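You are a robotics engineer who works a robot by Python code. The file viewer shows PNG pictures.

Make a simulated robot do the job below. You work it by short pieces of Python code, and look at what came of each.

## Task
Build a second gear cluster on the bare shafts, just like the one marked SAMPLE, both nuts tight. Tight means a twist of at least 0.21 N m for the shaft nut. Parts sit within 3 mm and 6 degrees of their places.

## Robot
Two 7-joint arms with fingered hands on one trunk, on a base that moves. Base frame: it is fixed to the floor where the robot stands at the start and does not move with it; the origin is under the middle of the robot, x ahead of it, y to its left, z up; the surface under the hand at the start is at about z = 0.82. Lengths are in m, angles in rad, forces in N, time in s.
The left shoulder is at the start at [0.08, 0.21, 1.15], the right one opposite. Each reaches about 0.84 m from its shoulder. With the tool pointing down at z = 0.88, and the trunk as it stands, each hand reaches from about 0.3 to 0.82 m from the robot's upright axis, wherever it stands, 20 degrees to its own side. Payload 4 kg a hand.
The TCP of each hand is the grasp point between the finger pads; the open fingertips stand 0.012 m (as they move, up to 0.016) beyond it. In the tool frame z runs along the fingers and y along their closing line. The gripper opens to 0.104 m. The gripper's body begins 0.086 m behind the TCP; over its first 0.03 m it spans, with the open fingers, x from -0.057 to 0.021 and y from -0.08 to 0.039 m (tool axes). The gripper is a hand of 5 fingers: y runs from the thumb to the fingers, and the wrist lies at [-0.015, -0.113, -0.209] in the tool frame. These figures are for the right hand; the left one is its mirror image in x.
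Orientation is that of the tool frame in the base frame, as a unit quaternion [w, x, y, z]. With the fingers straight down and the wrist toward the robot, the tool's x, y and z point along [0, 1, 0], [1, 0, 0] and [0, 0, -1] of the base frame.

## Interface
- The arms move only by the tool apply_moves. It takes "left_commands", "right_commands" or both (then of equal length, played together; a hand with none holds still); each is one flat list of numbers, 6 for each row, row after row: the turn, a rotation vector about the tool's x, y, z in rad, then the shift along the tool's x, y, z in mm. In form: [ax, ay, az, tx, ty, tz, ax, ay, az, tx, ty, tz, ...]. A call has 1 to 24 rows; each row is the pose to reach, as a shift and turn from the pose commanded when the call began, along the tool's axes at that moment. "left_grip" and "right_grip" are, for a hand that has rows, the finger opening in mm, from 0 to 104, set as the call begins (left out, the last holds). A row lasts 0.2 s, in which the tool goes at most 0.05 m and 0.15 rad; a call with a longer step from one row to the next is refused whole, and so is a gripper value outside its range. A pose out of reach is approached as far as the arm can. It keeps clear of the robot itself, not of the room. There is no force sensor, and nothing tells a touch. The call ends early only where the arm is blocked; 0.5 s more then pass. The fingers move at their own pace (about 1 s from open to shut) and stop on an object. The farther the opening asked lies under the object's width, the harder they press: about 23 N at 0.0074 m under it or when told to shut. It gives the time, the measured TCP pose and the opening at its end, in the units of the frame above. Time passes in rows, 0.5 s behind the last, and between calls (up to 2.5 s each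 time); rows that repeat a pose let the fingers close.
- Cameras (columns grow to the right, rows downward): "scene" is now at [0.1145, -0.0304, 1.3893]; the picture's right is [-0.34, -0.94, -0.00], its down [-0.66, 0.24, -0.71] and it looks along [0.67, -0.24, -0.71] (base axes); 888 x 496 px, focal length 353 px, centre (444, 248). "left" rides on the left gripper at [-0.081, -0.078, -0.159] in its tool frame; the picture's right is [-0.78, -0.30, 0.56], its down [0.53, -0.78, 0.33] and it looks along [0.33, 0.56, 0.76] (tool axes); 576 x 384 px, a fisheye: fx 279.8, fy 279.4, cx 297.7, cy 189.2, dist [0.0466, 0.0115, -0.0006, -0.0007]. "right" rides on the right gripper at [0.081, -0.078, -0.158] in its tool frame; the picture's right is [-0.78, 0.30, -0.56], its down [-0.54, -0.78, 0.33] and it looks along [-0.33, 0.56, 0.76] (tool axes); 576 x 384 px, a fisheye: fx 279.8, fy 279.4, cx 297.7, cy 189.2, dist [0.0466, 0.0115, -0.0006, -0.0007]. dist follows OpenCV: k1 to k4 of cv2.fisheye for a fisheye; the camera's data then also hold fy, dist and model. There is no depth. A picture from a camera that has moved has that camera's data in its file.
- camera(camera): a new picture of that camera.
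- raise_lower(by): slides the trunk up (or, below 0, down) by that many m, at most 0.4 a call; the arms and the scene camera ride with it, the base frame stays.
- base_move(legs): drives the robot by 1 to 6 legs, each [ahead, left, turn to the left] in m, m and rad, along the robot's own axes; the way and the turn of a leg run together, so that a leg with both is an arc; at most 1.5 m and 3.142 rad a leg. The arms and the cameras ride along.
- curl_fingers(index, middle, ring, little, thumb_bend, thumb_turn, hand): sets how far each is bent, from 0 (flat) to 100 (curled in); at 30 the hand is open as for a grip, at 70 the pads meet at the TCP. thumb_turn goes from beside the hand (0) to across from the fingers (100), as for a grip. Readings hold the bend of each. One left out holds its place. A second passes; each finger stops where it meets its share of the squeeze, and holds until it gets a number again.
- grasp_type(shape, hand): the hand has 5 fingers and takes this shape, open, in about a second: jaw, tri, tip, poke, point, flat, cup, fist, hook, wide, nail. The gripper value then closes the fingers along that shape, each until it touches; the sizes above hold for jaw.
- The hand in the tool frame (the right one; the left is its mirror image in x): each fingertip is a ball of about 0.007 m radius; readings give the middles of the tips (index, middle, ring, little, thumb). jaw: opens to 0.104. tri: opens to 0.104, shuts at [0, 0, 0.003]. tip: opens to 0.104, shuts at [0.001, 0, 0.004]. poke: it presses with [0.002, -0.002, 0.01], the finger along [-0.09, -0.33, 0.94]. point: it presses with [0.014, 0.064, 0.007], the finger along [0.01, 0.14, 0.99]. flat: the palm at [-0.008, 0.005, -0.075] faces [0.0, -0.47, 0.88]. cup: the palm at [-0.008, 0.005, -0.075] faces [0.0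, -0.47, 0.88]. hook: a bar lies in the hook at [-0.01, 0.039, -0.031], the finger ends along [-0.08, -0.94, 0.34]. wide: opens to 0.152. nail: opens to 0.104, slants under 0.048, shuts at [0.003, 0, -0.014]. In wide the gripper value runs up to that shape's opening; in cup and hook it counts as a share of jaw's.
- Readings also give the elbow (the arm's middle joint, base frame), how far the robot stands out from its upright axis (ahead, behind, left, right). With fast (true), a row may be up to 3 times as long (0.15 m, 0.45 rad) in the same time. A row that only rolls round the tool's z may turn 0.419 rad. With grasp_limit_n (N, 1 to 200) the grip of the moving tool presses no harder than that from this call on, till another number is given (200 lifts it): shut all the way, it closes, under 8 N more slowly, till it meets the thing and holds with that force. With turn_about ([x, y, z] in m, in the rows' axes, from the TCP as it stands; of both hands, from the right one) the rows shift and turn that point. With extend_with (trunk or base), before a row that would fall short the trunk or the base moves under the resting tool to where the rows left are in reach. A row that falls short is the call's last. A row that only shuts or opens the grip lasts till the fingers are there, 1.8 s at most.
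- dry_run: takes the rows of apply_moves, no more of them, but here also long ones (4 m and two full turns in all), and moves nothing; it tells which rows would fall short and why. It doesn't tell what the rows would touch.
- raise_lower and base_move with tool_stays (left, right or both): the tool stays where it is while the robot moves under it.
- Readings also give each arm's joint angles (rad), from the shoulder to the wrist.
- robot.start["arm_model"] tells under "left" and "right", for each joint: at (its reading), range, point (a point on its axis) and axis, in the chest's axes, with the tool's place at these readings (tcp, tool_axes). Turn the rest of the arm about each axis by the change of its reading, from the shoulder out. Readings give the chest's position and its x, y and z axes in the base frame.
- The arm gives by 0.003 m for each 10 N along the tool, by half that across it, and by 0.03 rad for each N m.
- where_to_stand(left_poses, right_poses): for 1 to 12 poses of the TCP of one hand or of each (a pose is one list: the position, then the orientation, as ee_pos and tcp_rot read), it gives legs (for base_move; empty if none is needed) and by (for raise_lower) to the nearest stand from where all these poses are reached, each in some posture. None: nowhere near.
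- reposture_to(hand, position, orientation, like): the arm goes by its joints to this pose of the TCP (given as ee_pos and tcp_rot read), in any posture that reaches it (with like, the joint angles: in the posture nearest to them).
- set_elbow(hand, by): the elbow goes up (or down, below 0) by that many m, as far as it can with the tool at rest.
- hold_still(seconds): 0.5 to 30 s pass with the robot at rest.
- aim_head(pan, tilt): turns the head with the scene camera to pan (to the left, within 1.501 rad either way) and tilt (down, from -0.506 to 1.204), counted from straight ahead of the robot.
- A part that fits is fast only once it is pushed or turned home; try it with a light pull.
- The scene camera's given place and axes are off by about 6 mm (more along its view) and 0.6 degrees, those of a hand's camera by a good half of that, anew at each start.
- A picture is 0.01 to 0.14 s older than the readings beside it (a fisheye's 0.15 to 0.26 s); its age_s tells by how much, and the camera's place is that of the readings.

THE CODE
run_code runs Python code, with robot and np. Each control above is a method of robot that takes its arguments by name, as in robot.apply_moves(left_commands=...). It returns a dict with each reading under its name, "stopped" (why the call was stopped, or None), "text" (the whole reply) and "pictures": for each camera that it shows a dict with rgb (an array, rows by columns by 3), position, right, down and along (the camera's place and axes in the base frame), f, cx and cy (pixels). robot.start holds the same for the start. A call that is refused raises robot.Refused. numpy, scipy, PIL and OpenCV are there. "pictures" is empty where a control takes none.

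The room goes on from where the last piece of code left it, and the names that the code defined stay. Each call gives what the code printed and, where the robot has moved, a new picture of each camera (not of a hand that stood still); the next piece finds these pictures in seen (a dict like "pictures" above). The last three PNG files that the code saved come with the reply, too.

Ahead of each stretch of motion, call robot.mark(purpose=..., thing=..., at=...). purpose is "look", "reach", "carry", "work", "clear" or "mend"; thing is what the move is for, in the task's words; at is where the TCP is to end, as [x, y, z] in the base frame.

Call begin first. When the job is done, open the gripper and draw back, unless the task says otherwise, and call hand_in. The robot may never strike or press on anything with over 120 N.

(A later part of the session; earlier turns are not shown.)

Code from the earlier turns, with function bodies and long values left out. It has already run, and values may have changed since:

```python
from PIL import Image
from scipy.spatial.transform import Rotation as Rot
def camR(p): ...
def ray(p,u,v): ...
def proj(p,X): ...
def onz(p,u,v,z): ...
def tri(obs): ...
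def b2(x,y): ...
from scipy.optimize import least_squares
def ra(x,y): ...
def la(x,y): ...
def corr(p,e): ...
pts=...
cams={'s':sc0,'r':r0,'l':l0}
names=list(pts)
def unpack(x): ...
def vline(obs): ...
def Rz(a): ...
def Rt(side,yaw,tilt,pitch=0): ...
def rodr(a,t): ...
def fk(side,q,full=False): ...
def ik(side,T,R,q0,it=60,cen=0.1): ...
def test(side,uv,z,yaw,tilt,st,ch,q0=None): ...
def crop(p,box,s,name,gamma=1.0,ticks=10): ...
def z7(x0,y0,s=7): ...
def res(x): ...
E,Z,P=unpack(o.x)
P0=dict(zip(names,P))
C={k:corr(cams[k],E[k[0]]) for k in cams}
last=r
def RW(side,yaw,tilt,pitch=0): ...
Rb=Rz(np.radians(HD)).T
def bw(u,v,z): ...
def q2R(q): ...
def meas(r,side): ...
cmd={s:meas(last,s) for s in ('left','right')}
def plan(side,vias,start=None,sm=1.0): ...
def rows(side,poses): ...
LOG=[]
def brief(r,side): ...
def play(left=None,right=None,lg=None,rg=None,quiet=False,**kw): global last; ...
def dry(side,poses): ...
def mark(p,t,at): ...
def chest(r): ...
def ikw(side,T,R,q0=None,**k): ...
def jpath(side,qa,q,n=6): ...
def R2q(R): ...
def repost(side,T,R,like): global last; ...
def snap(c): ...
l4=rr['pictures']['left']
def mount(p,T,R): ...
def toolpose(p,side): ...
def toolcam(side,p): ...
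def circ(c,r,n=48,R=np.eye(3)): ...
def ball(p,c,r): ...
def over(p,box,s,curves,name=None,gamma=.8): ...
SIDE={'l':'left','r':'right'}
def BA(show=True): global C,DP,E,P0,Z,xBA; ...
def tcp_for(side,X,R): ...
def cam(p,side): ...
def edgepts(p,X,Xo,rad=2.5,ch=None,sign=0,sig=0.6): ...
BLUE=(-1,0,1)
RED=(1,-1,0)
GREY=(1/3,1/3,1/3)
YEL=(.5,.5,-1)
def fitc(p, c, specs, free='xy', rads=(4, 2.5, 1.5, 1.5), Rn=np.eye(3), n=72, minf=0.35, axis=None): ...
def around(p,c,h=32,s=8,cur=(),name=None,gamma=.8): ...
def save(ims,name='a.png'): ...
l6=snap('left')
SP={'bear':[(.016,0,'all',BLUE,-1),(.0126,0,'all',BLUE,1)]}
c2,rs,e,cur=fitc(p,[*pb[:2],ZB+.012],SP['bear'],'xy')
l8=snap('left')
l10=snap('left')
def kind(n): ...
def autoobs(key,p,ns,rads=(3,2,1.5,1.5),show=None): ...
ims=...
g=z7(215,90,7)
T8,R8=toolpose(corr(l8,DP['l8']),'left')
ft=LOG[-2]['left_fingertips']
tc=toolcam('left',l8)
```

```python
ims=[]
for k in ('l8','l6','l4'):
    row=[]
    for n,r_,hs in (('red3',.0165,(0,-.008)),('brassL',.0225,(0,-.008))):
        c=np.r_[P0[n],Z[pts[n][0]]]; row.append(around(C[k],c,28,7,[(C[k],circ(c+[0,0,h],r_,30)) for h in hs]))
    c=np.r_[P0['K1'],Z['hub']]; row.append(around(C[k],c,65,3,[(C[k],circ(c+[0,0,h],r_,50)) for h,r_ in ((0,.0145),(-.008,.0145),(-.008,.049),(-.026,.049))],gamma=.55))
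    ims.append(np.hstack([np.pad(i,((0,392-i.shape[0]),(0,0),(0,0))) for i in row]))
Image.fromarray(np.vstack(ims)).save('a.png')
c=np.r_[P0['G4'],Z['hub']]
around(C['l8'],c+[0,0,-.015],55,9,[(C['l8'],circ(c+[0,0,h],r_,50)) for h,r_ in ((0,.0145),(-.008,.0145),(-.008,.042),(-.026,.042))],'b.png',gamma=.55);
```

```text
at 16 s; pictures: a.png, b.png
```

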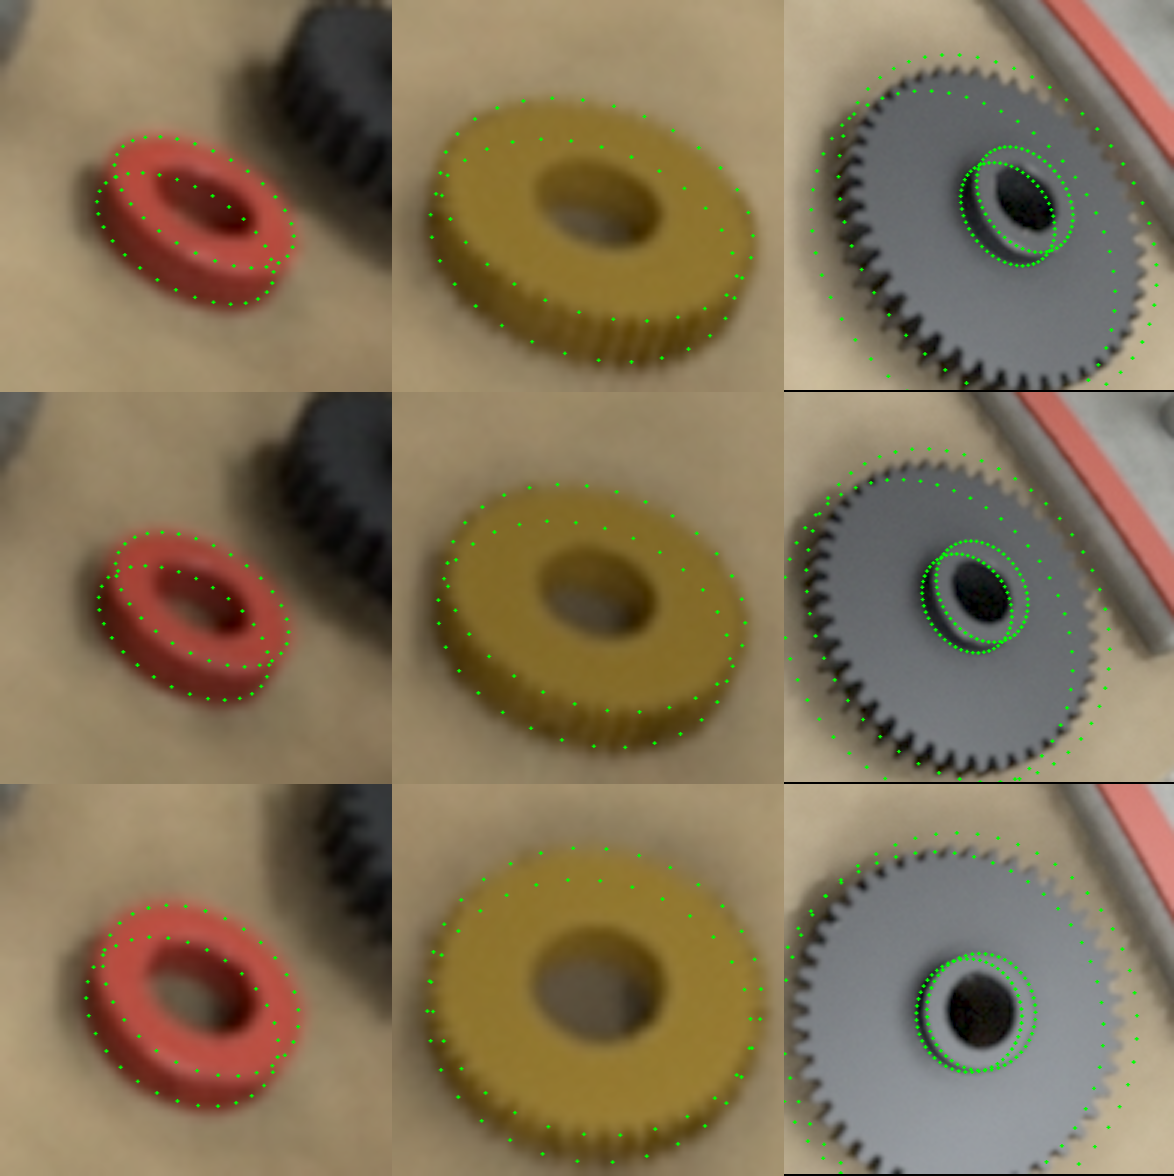

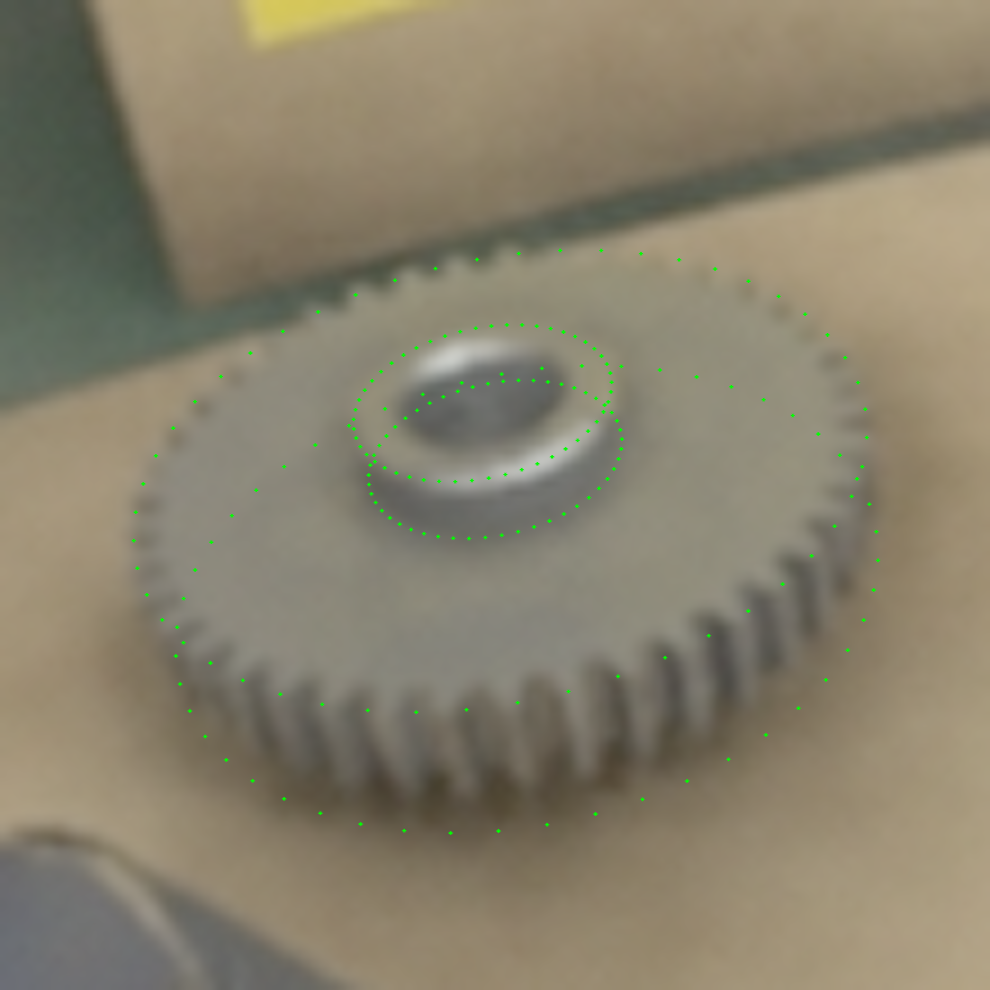

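```python
ZB=0.832; ZOFF=0.0012   # readings lie this much above the map
def pnp(p,side,ns,show=False):
    d=np.zeros(6); ns=[n for n in ns if (lambda u:15<u[0]<560 and 12<u[1]<372)(proj(cam(p,side),np.r_[P0[n],Z[pts[n][0]]]))]
    X=np.array([np.r_[P0[n],Z[pts[n][0]]] for n in ns])
    for it in range(2):
        pp=corr(p,E[side[0]]+d)
        uv=np.array([proj(pp,fitc(pp,x,SP[kind(n)],'xy',rads=(4,2,1.5) if it==0 and n[0]!='K' else (2,1.5))[0]) for n,x in zip(ns,X)])
        f=lambda d:np.r_[((proj(corr(p,E[side[0]]+d),X)-uv)/.3).ravel(),d/np.array([.0015]*3+[.002]*3)]
        d=least_squares(f,d,x_scale=1e-3,loss='cauchy',f_scale=2).x
    if show: print('pnp',d,np.round(f(d)[:-6]*.3,1))
    return corr(p,E[side[0]]+d),toolpose(corr(p,d),side)
pp,(Tp,Rp)=pnp(l10,'left',['K1','brassL','red3','red2'],True)
c3,rs,e,cur=fitc(pp,c2,SP['bear'],'xy'); print(c3,Tp,cmd['left'][0],toolpose(l10,'left')[0])
SP['bear']=[(.0164,0,'all',BLUE,-1),(.013,0,'all',BLUE,1)]
R=RW('left',0,30,2.5); off=cmd['left'][0]-Tp
G=tcp_for('left',[*c3[:2],0],R)+off; G[2]=0.8452; print(G,off)
mark('mend','bearing for the MAIN shaft',G)
pl=plan('left',[(G+[0,0,.025],R,.005),(G+[0,0,.008],R,.010),(G,R,.006)])
play(left=pl+[pl[-1]],lg=54)
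l7=snap('left')
play(left=[cmd['left']]*3,lg=0)
l8b=snap('left')
save([crop(x,(250,190,360,320),4,None,.8) for x in (l7,l8b)])
```

```text
pnp [ 0.0001  0.0013 -0.0002 -0.0003 -0.0002  0.0013] [-0.   0.1  0.1 -0.2 -0.1  0.   0.   0.1]
[0.7331 0.1595 0.843 ] [0.7391 0.1619 0.8804] [0.7391 0.1614 0.882 ] [0.74   0.1611 0.881 ]
[0.7351 0.1604 0.8452] [ 0.     -0.0005  0.0016]
left t 17.9 pos [0.7344 0.1618 0.8453] d_mm [-0.7  1.4  0.1] drot [-0.13 -0.25 -0.03] grip 0.0526 
  tips [0.0004, 0.0335, 0.0039] [-0.0001, -0.0342, 0.0032] q [1.276, 0.667, -0.939, 1.534, 1.131, -1.377, -0.017] elbow(b) [0.2627 0.4517 0.9055] chest z 1.1505  
left t 20.3 pos [0.7349 0.1615 0.8451] d_mm [-0.2  1.1 -0.1] drot [-0.1  -0.06  0.08] grip 0.0285 
  tips [-0.0002, 0.023, 0.0044] [-0.0008, -0.0221, 0.0033] q [1.272, 0.668, -0.939, 1.532, 1.129, -1.377, -0.014] elbow(b) [0.2652 0.4522 0.9048] chest z 1.1505
at 20 s; pictures: scene, left, a.png
```

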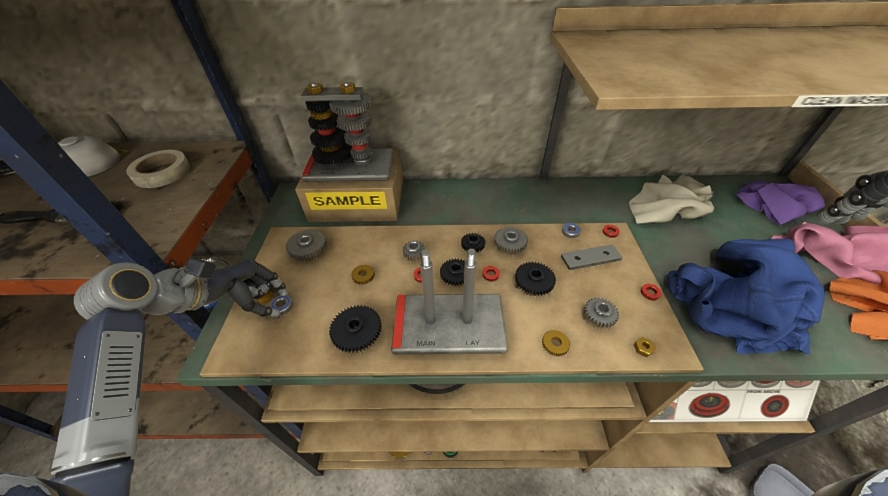

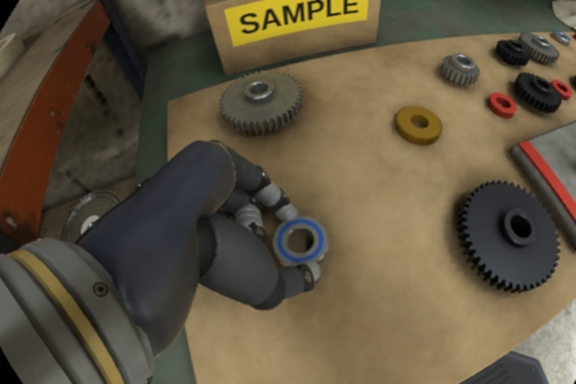

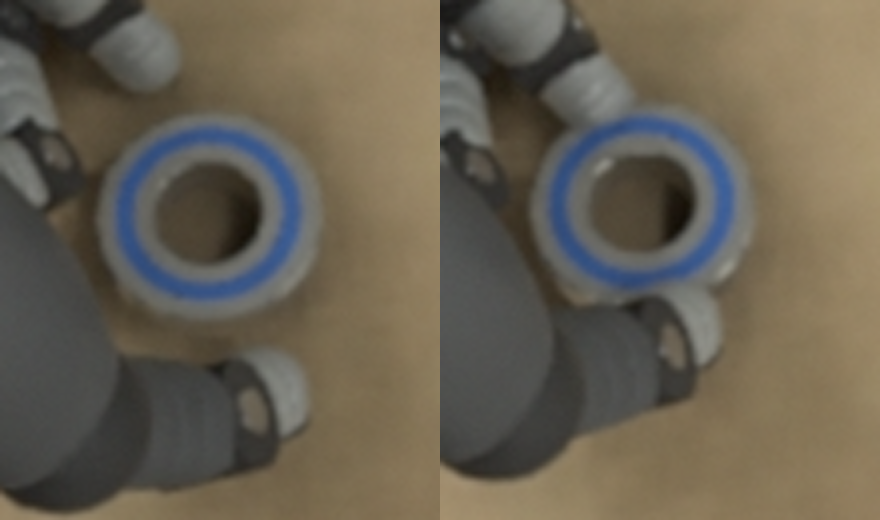

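```python
def fit3(p,c,specs,Rn=np.eye(3),rads=(5,3,2,1.5,1.5),n=72,minf=.35,wz=0,wt=0):
    c=np.array(c,float); c0=c.copy(); Rn0=Rn.copy()
    for rad in rads:
        ob=[]
        for (r_,dz,part,ch,sg) in specs:
            cc=c+Rn[:,2]*dz; X=circ(cc,r_,n,Rn); e,nn,w=edgepts(p,X,circ(cc,r_+.001,n,Rn),rad,ch,sg)
            f=((X-cc)*(p['position']-X)).sum(1); m=np.ones(n,bool) if part=='all' else (f<0 if part=='far' else f>0)
            if m.any(): m&=w>max(2,minf*np.percentile(w[m],75))
            ob.append((m,e,nn))
        un=lambda x:(c+x[:3],Rn@Rot.from_rotvec([x[3]*20,x[4]*20,0]).as_matrix())
        def f(x):
            c2,R2=un(x); return np.concatenate([((proj(p,circ(c2+R2[:,2]*s[1],s[0],n,R2))-e)*nn).sum(1)[m] for s,(m,e,nn) in zip(specs,ob)]+[x*20])
        def g(x):
            c2,R2=un(x); r=f(x); k=.3*rad/1.5; return np.r_[np.sign(r)*k*np.sqrt(np.log1p((r/k)**2)),wz*(c2[2]-c0[2])*1000,wt*np.degrees(R2[:,2]-Rn0[:,2])]
        o=least_squares(g,np.zeros(5),x_scale=1e-3); c,Rn=un(o.x)
    cur=[(p,circ(c+Rn[:,2]*s[1],s[0],36,Rn)) for s in specs]+[(None,e[m],(255,0,255)) for m,e,nn in ob if m.any()]
    return c,Rn,float(np.median(np.abs(o.fun))),cur
l11=snap('left'); s7=snap('scene')
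for x in (l7,l11):
    pp,(Tp,Rp)=pnp(x,'left',['K1','brassL','red3','red2'],True)
    c4,Rn,e,cur=fit3(pp,c3,SP['bear']); print(c4,Rb@Rn[:,2],e,'tool',Tp,'in tool',Rp.T@(c4-Tp))
ft=last['left_fingertips']; print(Tp+Rp@ft[0],Tp+Rp@ft[4]); tc=toolcam('left',l11)
save([around(pp,c4,50,7,cur+[(tc,ball(tc,ft[i],.007),(255,255,0)) for i in (0,4)]),crop(s7,(250,280,300,330),14,None,.7)])
```

```text
pnp [-0.0012  0.0015 -0.0001 -0.0007 -0.0009  0.0006] [ 0.1  0.1 -0.1 -0.1 -0.1  0.1]
[0.7335 0.1596 0.8425] [-0.0098 -0.0097  0.9999] 0.06418655975173788 tool [0.7357 0.1618 0.8447] in tool [-0.0013 -0.0012  0.0033]
pnp [-0.0001  0.0007  0.0008 -0.0003 -0.0005  0.0011] [-0.   0.   0.1 -0.2 -0.   0.2]
[0.7362 0.1593 0.8434] [ 0.0154 -0.0048  0.9999] 0.05966039582367951 tool [0.7362 0.1618 0.8448] in tool [-0.0013  0.0009  0.0023]
[0.757  0.1521 0.8402] [0.7145 0.1668 0.8433]
at 20 s; pictures: a.png
```

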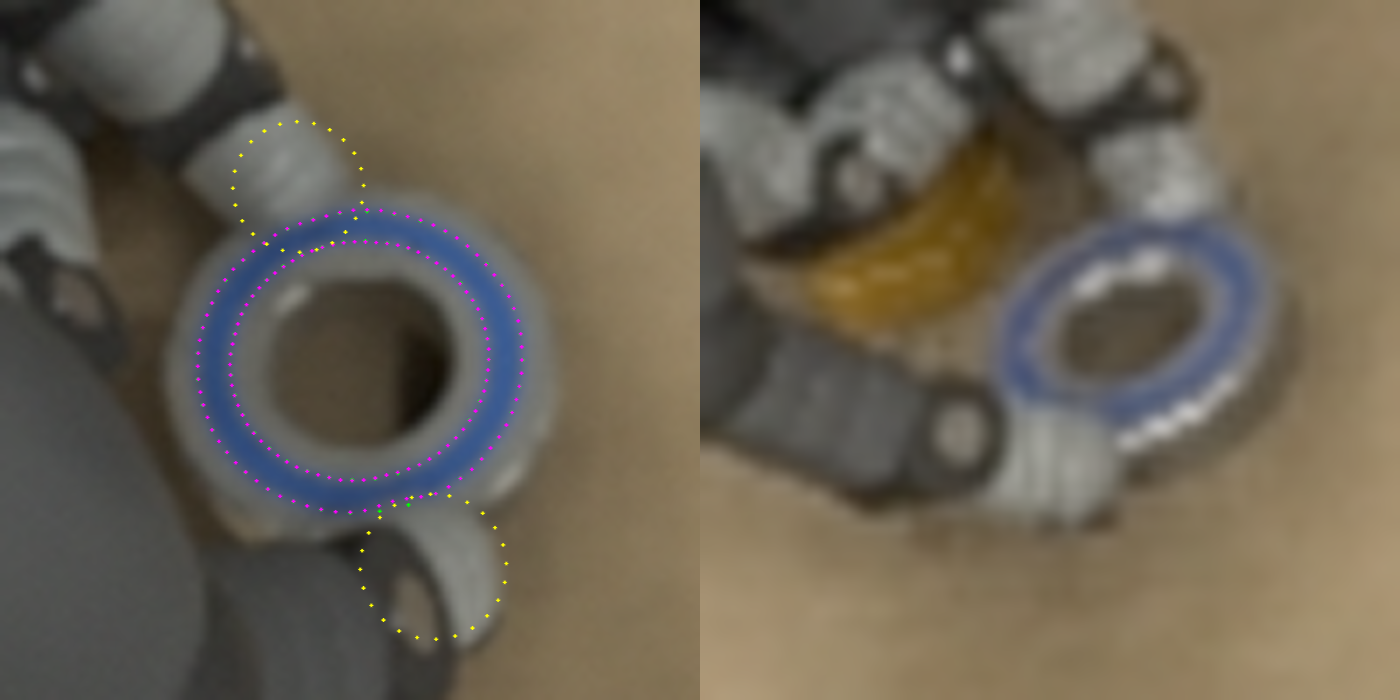

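```python
SH={'MAIN':(P0['main0']+P0['maintop'])/2,'LAY':(P0['lay0']+P0['laytop'])/2}; ZT=Z['top']; print(SH,ZT)
inh=Rp.T@(c4-Tp)
H=np.r_[SH['MAIN'],ZT+.012+.007]-R@inh+[0,0,ZOFF]
mark('carry','bearing for the MAIN shaft',H-[0,0,.186])
G=cmd['left'][0]
play(left=plan('left',[(G+[0,0,.012],R,.008),(G+[0,0,.05],R,.025),((G*.3+H*.7)*[1,1,0]+[0,0,H[2]+.012],R),(H+[0,0,.008],R,.03),(H,R,.008)])+[(H,R)])
```

```text
{'MAIN': array([ 0.6002, -0.0989]), 'LAY': array([ 0.5786, -0.1615])} 1.0276148273368062
left t 24.2 pos [ 0.601  -0.0965  1.0483] d_mm [ 0.8 -0.  -0.9] drot [-0.1   0.08 -0.05] grip 0.0283 
  tips [-0.0037, 0.0235, 0.0038] [-0.0035, -0.0217, 0.0022] q [0.581, 1.187, -0.929, 2.037, 1.007, -1.639, 1.285] elbow(b) [0.4445 0.4438 1.0287] chest z 1.1507
at 24 s; pictures: scene, left
```

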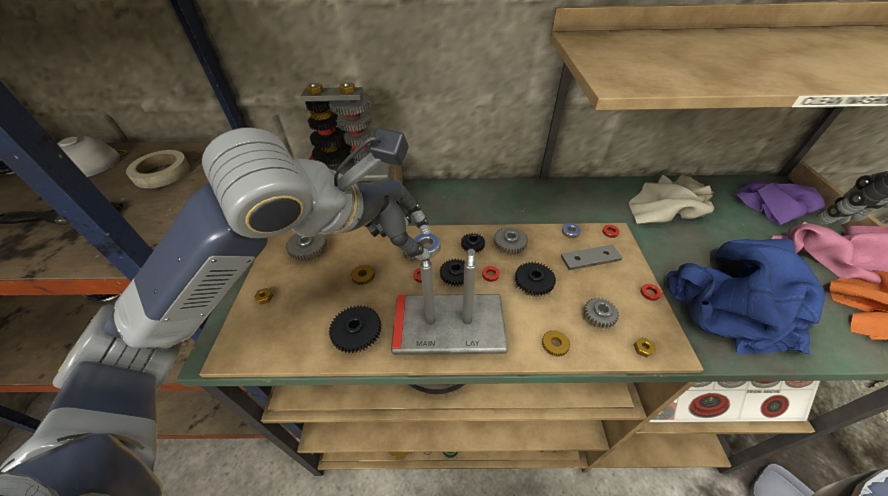

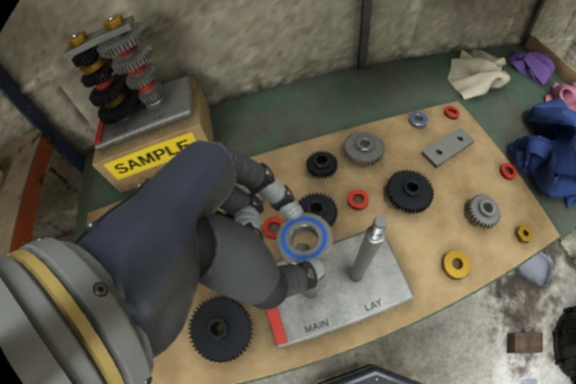

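```python
l12=snap('left'); s8=snap('scene'); pp=cam(l12,'left'); Tp,Rp=toolpose(l12,'left')
c5,Rn,e,cur=fit3(pp,Tp+Rp@inh,SP['bear']); print(c5,Rb@Rn[:,2],e,'tool',Tp,'in tool',Rp.T@(c5-Tp),inh)
def shaft(p,xy,col=(0,255,255)): return [(p,circ([*xy,ZT],.006,24),col),(p,circ([*xy,ZT-.027],.0085,24),col),(p,circ([*xy,Z['base']],.0085,24),col)]
over(l12,(230,180,430,384),6,cur[:2]+shaft(pp,SH['MAIN'])+shaft(pp,SH['LAY']),'a.png'); crop(s8,(380,200,500,300),9,'b.png',.7);
```

```text
[ 0.6007 -0.1004  1.0488] [0.0342 0.0364 0.9988] 0.05803603997816811 tool [ 0.6015 -0.0952  1.0484] in tool [-0.0046  0.0009  0.0022] [-0.0013  0.0009  0.0023]
at 24 s; pictures: a.png, b.png
```

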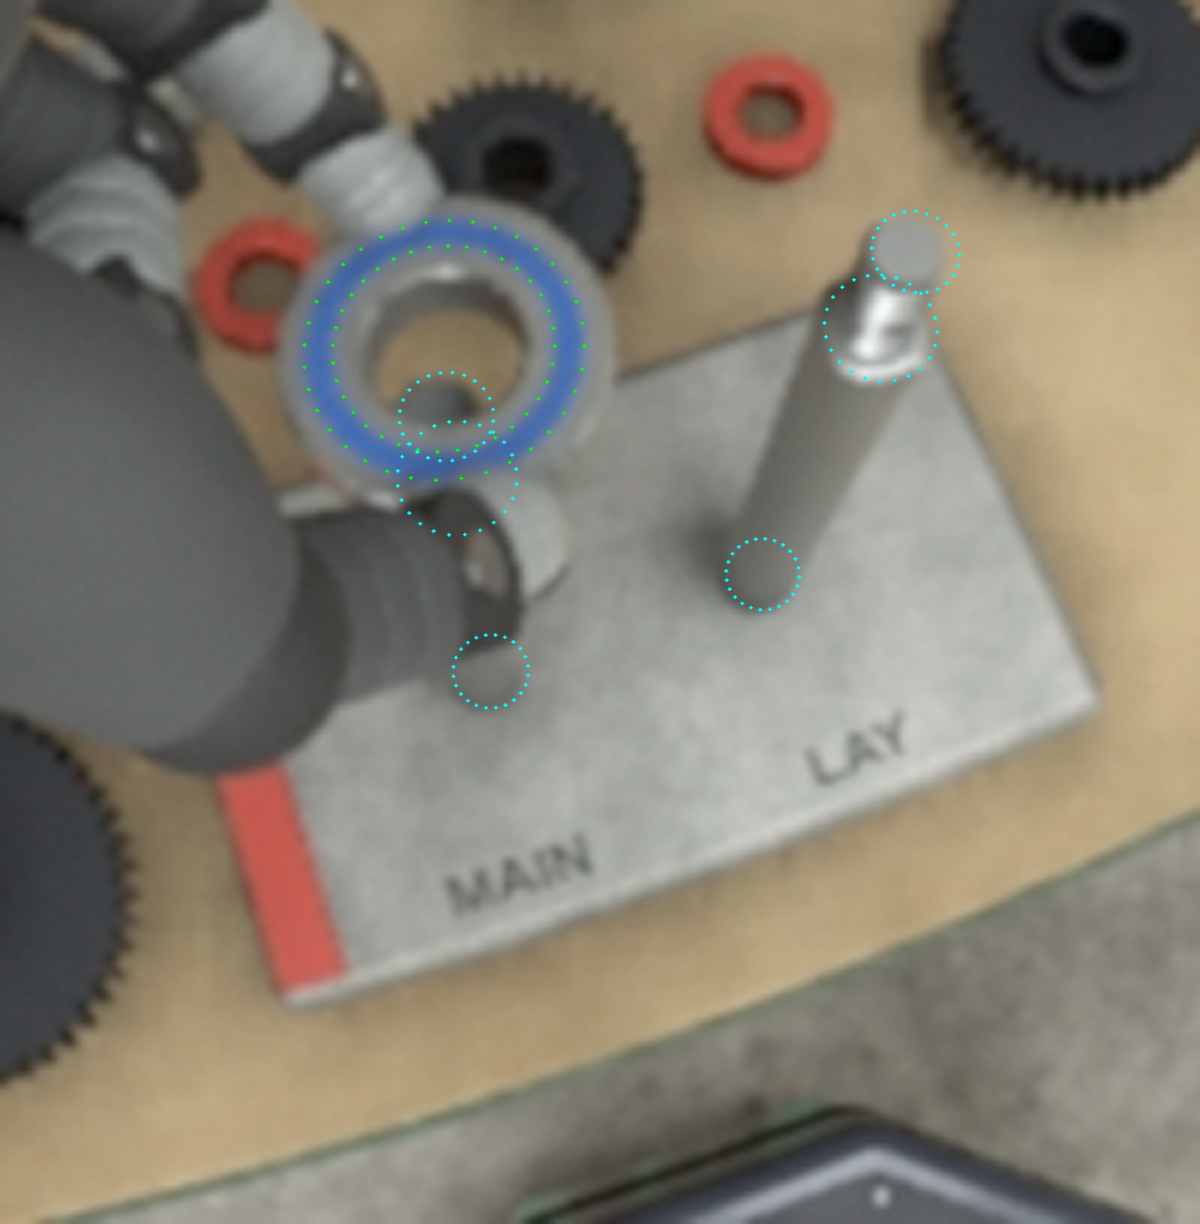

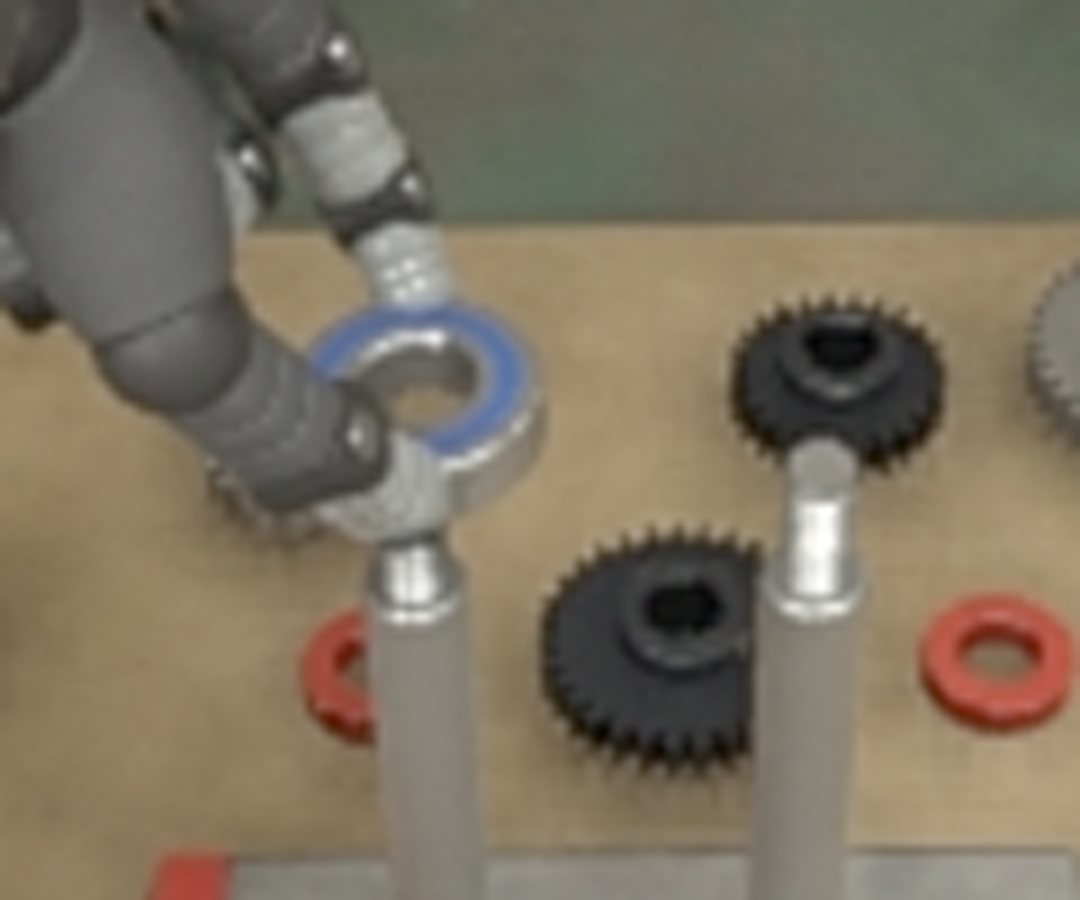

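```python
im=autoobs('l12',l12,['K2','K4','red2','red1','red4','brassR','bearR','K1'])
ct,rs,e,cur=fitc(pp,[*SH['LAY'],ZT],[(.005,0,'far',(1,0,-1),1),(.005,0,'near',None,0)],'xyr'); print(ct,rs)
ct,rs,e,cur=fitc(pp,[*SH['LAY'],ZT],[(.005,0,'all',None,0)],'xyr',minf=.15); print(ct,rs)
g=z7(230,180,6)
pts['laytop'][1].append(('l12',g(904,249))); pts['lay0'][1].append(('l12',g(762,574))); pts['main0'][1].append(('l12',g(490,672)))
BA(False); print(DP['l12'],[P0[k] for k in ('main0','maintop','lay0','laytop')])
print([(n,np.round(proj(C['l12'],[*P0[n],Z[pts[n][0]]])-uv,1).tolist()) for n in names for c,uv in pts[n][1] if c=='l12'])
Image.fromarray(im).save('b.png')
SH={'MAIN':(P0['main0']+P0['maintop'])/2,'LAY':(P0['lay0']+P0['laytop'])/2}; ZT=Z['top']
def shaft(p,xy,col=(0,255,255)): return [(p,circ([*xy,ZT],.005,20),col),(p,circ([*xy,ZT-.027],.008,20),col),(p,circ([*xy,Z['base']],.008,20),col)]
pp=C['l12']; Cs=corr(s8,E['s']+DP['s2'])
save([over(l12,(280,200,400,300),8,shaft(pp,SH['MAIN'])+shaft(pp,SH['LAY'])),over(s8,(410,235,490,335),8,shaft(Cs,SH['MAIN'])+shaft(Cs,SH['LAY']))])
```

```text
[ 0.5794 -0.1603  1.0276] [0.0054 0.0043]
[ 0.5796 -0.161   1.0276] [0.0048]
rms 0.8277850390877588
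{'s': array([-0.0007,  0.0002, -0.0153, -0.0086, -0.0081,  0.0146]), 'r': array([-0.0003, -0.0006,  0.0021, -0.0042, -0.0044,  0.0018]), 'l': array([ 0.002 , -0.0008, -0.0015, -0.0009,  0.0067,  0.0031])}
sd [0.0013 0.0011 0.001  0.0019 0.0019 0.0016 0.0005 0.0007 0.0009 0.0022 0.0021 0.0016 0.0004 0.0005 0.0008 0.0015 0.0016 0.0014]
{'b': 0.8304, 'base': 0.848, 'bear': 0.8434, 'br': 0.8419, 'brass': 0.8404, 'hub': 0.8587, 'nut': 0.8433, 'red': 0.8402, 'top': 1.0273} [0.0012 0.001  0.0011 0.0011 0.001  0.0009 0.0012 0.001  0.0008]
tips [[-0.0, -1.0], [-0.2, 0.3], [-0.3, 0.2], [-0.2, -0.6], [-0.1, 0.2], [0.4, 1.0], [2.3, 0.2]]
[ 0.0009 -0.0003  0.0002 -0.0002 -0.0004  0.0023] [array([ 0.6004, -0.0987]), array([ 0.6001, -0.0986]), array([ 0.5785, -0.1611]), array([ 0.5793, -0.1615])]
[('brassR', [0.2, -0.5]), ('bearR', [-0.3, 0.7]), ('red1', [-0.0, 0.1]), ('red2', [0.3, 0.0]), ('red4', [0.1, 0.1]), ('K1', [0.1, -0.2]), ('K2', [0.0, -0.3]), ('K4', [0.1, -0.0]), ('lay0', [-0.4, 0.3]), ('main0', [-0.5, -0.0]), ('laytop', [0.3, 0.1])]
at 24 s; pictures: b.png, a.png
```

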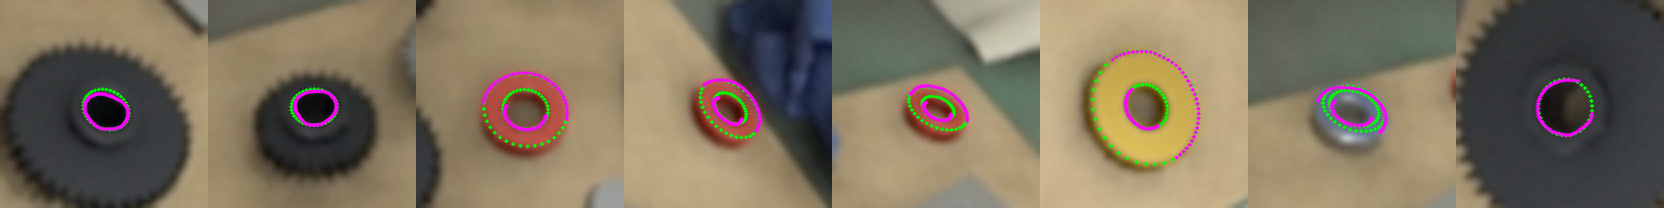

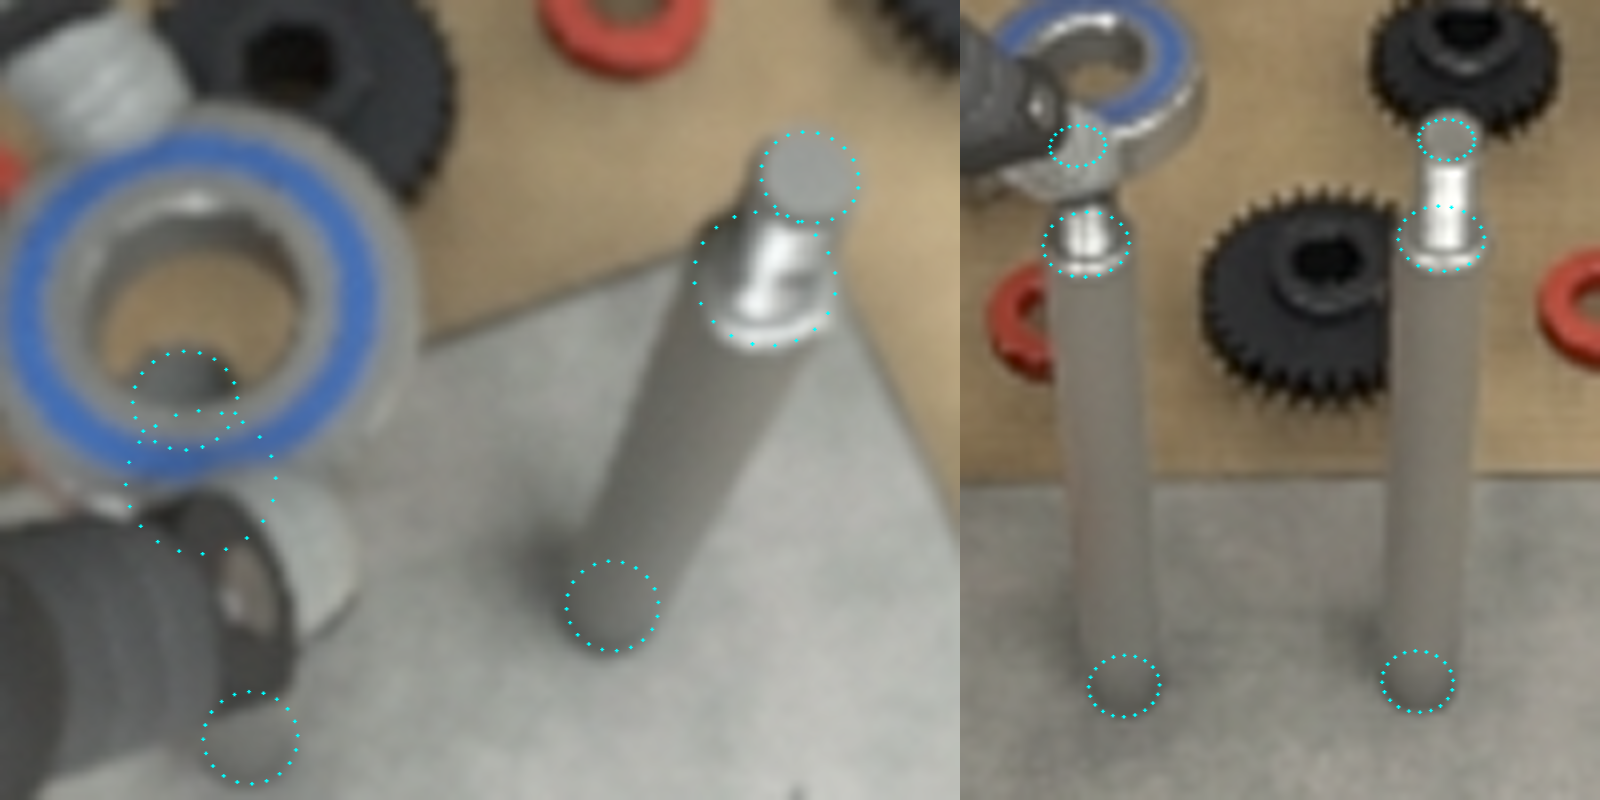

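```python
def level(n,frac=1.):
    ax=np.cross(n,[0,0,1.]); s=np.linalg.norm(ax); return Rot.from_rotvec(ax/max(s,1e-9)*np.arcsin(s)*frac).as_matrix()
def retarget(side,cpart,n,Tp,target,frac=1.):
    # command pose that brings point cpart (map frame, tool at Tp) to target with n upright
    L=level(n,frac); T,R=cmd[side]
    return np.asarray(target)+L@(Tp-cpart)+(T-Tp),L@R
Tp,Rp=toolpose(corr(l12,DP['l12']),'left')
c5,Rn,e,cur=fit3(pp,c5,SP['bear']); print(c5,Rb@Rn[:,2],Tp,cmd['left'][0])
cm=c5-Rn[:,2]*.006
T1,R1=retarget('left',cm,Rn[:,2],Tp,[*SH['MAIN'],ZT-.027+.006+.004]); print(T1)
pl=plan('left',[(T1*[1,1,0]+[0,0,cmd['left'][0][2]-.006],R1,.008),(T1,R1,.012)])
play(left=pl+[pl[-1]])
```

```text
[ 0.6006 -0.1013  1.0485] [0.0338 0.0346 0.9988] [ 0.6014 -0.096   1.0483] [ 0.6002 -0.0965  1.0492]
[ 0.5998 -0.0939  1.0172]
left t 25.6 pos [ 0.6001 -0.0945  1.0167] d_mm [ 0.3 -0.6 -0.5] drot [ 0.21  0.01 -0.07] grip 0.0283 
  tips [-0.0037, 0.0235, 0.0038] [-0.0035, -0.0217, 0.0022] q [0.616, 1.105, -1.025, 2.087, 0.892, -1.597, 1.258] elbow(b) [0.4336 0.4476 1.0062] chest z 1.1507
at 26 s; pictures: scene, left
```

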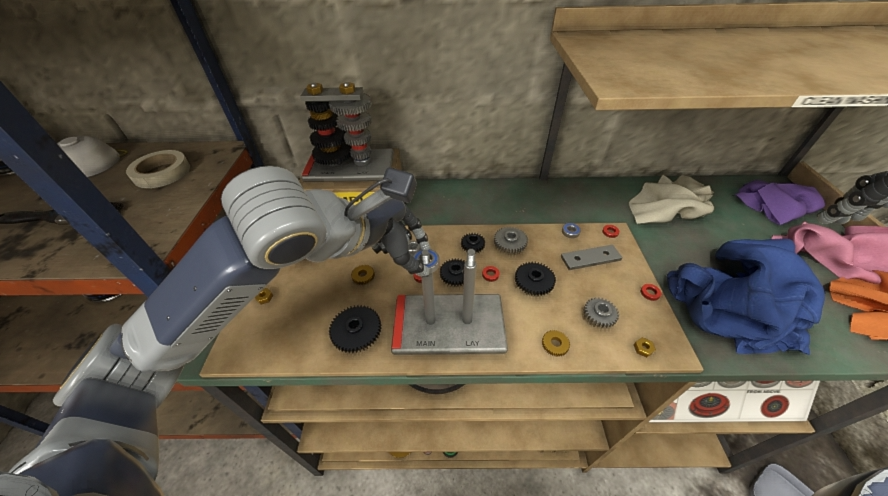

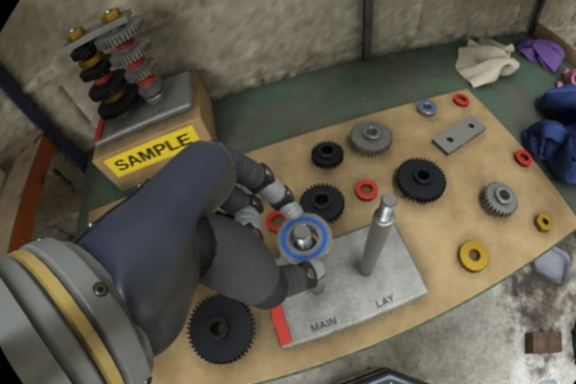

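```python
l13=snap('left'); pp,(Tp,Rp)=pnp(l13,'left',['K2','K4','red2','red1','red4','brassR','K1'],True)
c6,Rn,e,cur=fit3(pp,[*SH['MAIN'],ZT-.011],SP['bear']); print(c6,SH['MAIN'],Rb@Rn[:,2],e,'tool',Tp,cmd['left'][0],'in tool',Rp.T@(c6-Tp))
over(l13,(265,170,415,290),7,cur[:2]+shaft(pp,SH['MAIN'])+shaft(pp,SH['LAY']),'a.png');
```

```text
pnp [-0.0001 -0.0009 -0.0034 -0.0015  0.0001  0.0004] [ 0.1 -0.2 -0.3  0.2  0.2  0.2 -0.1  0.1  0.1  0.2  0.2 -0.4 -0.2 -0.1]
[ 0.5992 -0.0987  1.0191] [ 0.6003 -0.0987] [ 0.0028 -0.0014  1.    ] 0.05597614776635996 tool [ 0.5999 -0.0935  1.0191] [ 0.5998 -0.0939  1.0172] in tool [-0.0046  0.001   0.0024]
at 26 s; pictures: a.png
```

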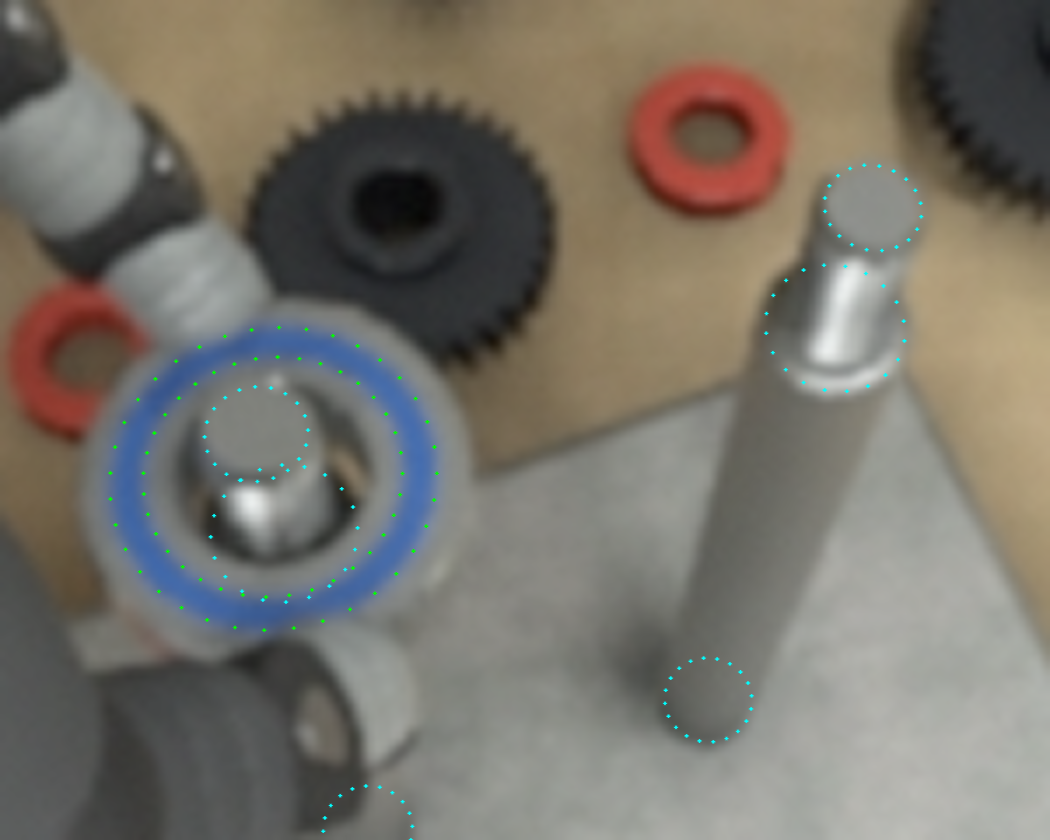

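```python
T,R=cmd['left']; T=T+[.0009,-.0003,0]
pl=plan('left',[(T-[0,0,.001],R,.002),(T-[0,0,.016],R,.006)])
r=play(left=pl+[pl[-1]])
dz=r['left_ee_pos'][2]-cmd['left'][0][2]; print(dz)
l14=snap('left'); pp=cam(l14,'left'); Tp,Rp=toolpose(l14,'left')
c7,Rn,e,cur=fit3(pp,Tp+Rp@[-.0046,.001,.0024],SP['bear']); ih=Rp.T@(c7-Tp); print(ih,Rb@Rn[:,2])
if dz<.002 and np.linalg.norm(ih-[-.0046,.001,.0024])<.002:
    Ts=np.r_[T[:2],.8612]
    pl=plan('left',[(Ts+[0,0,.012],R,.028),(Ts,R,.006)]); dry('left',pl); play(left=pl)
```

```text
left t 26.8 pos [ 0.6014 -0.0944  1.0017] d_mm [ 0.7 -0.2  0.5] drot [ 0.35  0.25 -0.04] grip 0.0284 
  tips [-0.0037, 0.0235, 0.0038] [-0.0033, -0.0218, 0.003] q [0.637, 1.054, -1.066, 2.089, 0.846, -1.564, 1.236] elbow(b) [0.4202 0.4471 0.9951] chest z 1.1507  
0.00052430008631843
[-0.0044  0.0012  0.003 ] [-0.0177  0.0038  0.9998]
8 rows: every row is in reach
left fingertips at the last pose, as now bent (base frame): [[0.621, -0.107, 0.859], [0.611, -0.06, 0.909], [0.615, -0.043, 0.907], [0.617, -0.03, 0.906], [0.578, -0.091, 0.86]]
left t 28.7 pos [ 0.601  -0.0939  0.8622] d_mm [0.3 0.3 1. ] drot [0.16 0.14 0.07] grip 0.0289 
  tips [-0.0037, 0.0235, 0.0038] [-0.0047, -0.0221, 0.0028] q [0.918, 0.686, -1.506, 2.014, 0.497, -1.21, 1.065] elbow(b) [0.3238 0.4429 0.9174] chest z 1.1503
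at 29 s; pictures: scene, left
```

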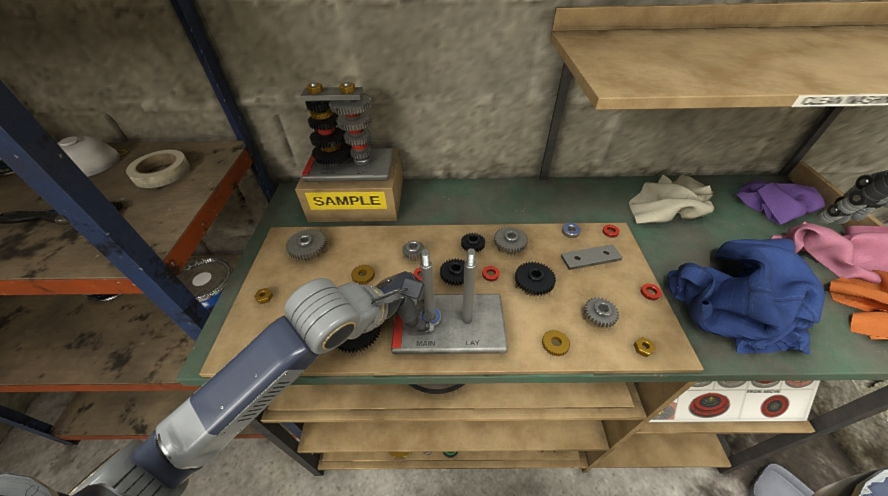

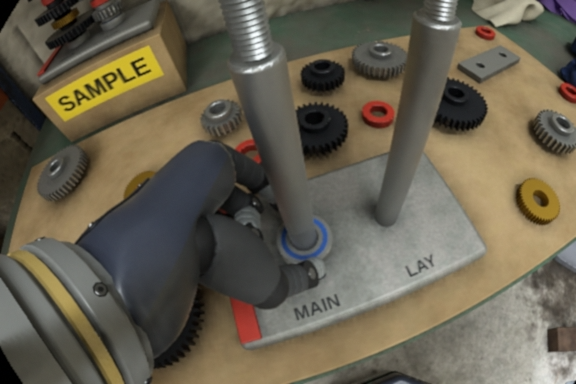

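```python
l15=snap('left')
OFF={'left':np.array([-.0005,-.0007,.001]),'right':np.array([0,0,.001])}
def at(side,X,R): return tcp_for(side,X,R)+OFF[side]
T,R=cmd['left']; R2=RW('left',0,30,1)
Hk=at('left',[*P0['K1'],.876],R2)
mark('clear','bearing for the MAIN shaft',Hk)
pl=[(T,R)]+plan('left',[(T+bw(0,.022,.024),R,.018),(Hk+[0,0,.008],R2,.04),(Hk,R2,.008)])
play(left=pl,lg=104)
mark('reach','bearing for the LAY shaft',[*P0['bearR'],.845])
r=robot.grasp_type(shape='tip',hand='right'); last=r; print(r['right_fingertips'],r['right_ee_pos'],cmd['right'][0])
Image.fromarray(crop(l15,(200,0,480,130),5,None)).save('a.png')
```

```text
left t 35.5 pos [0.6335 0.0323 0.8809] d_mm [-0.2 -1.1  1.6] drot [ 0.16  0.1  -0.34] grip 0.0916 
  tips [0.0001, 0.0583, 0.0022] [0.0007, -0.0606, 0.0014] q [1.431, 0.773, -1.508, 2.049, 0.969, -1.164, 0.62] elbow(b) [0.2354 0.488  0.934 ] chest z 1.1503  
[[0.0008, 0.0583, 0.0029], [-0.0089, -0.0041, -0.0453], [-0.0251, -0.0072, -0.0525], [-0.037, -0.0084, -0.0565], [0.0003, -0.0593, 0.0026]] [0.3496, -0.5072, 1.13] [ 0.3501 -0.507   1.1305]
at 36 s; pictures: scene, left, a.png
```

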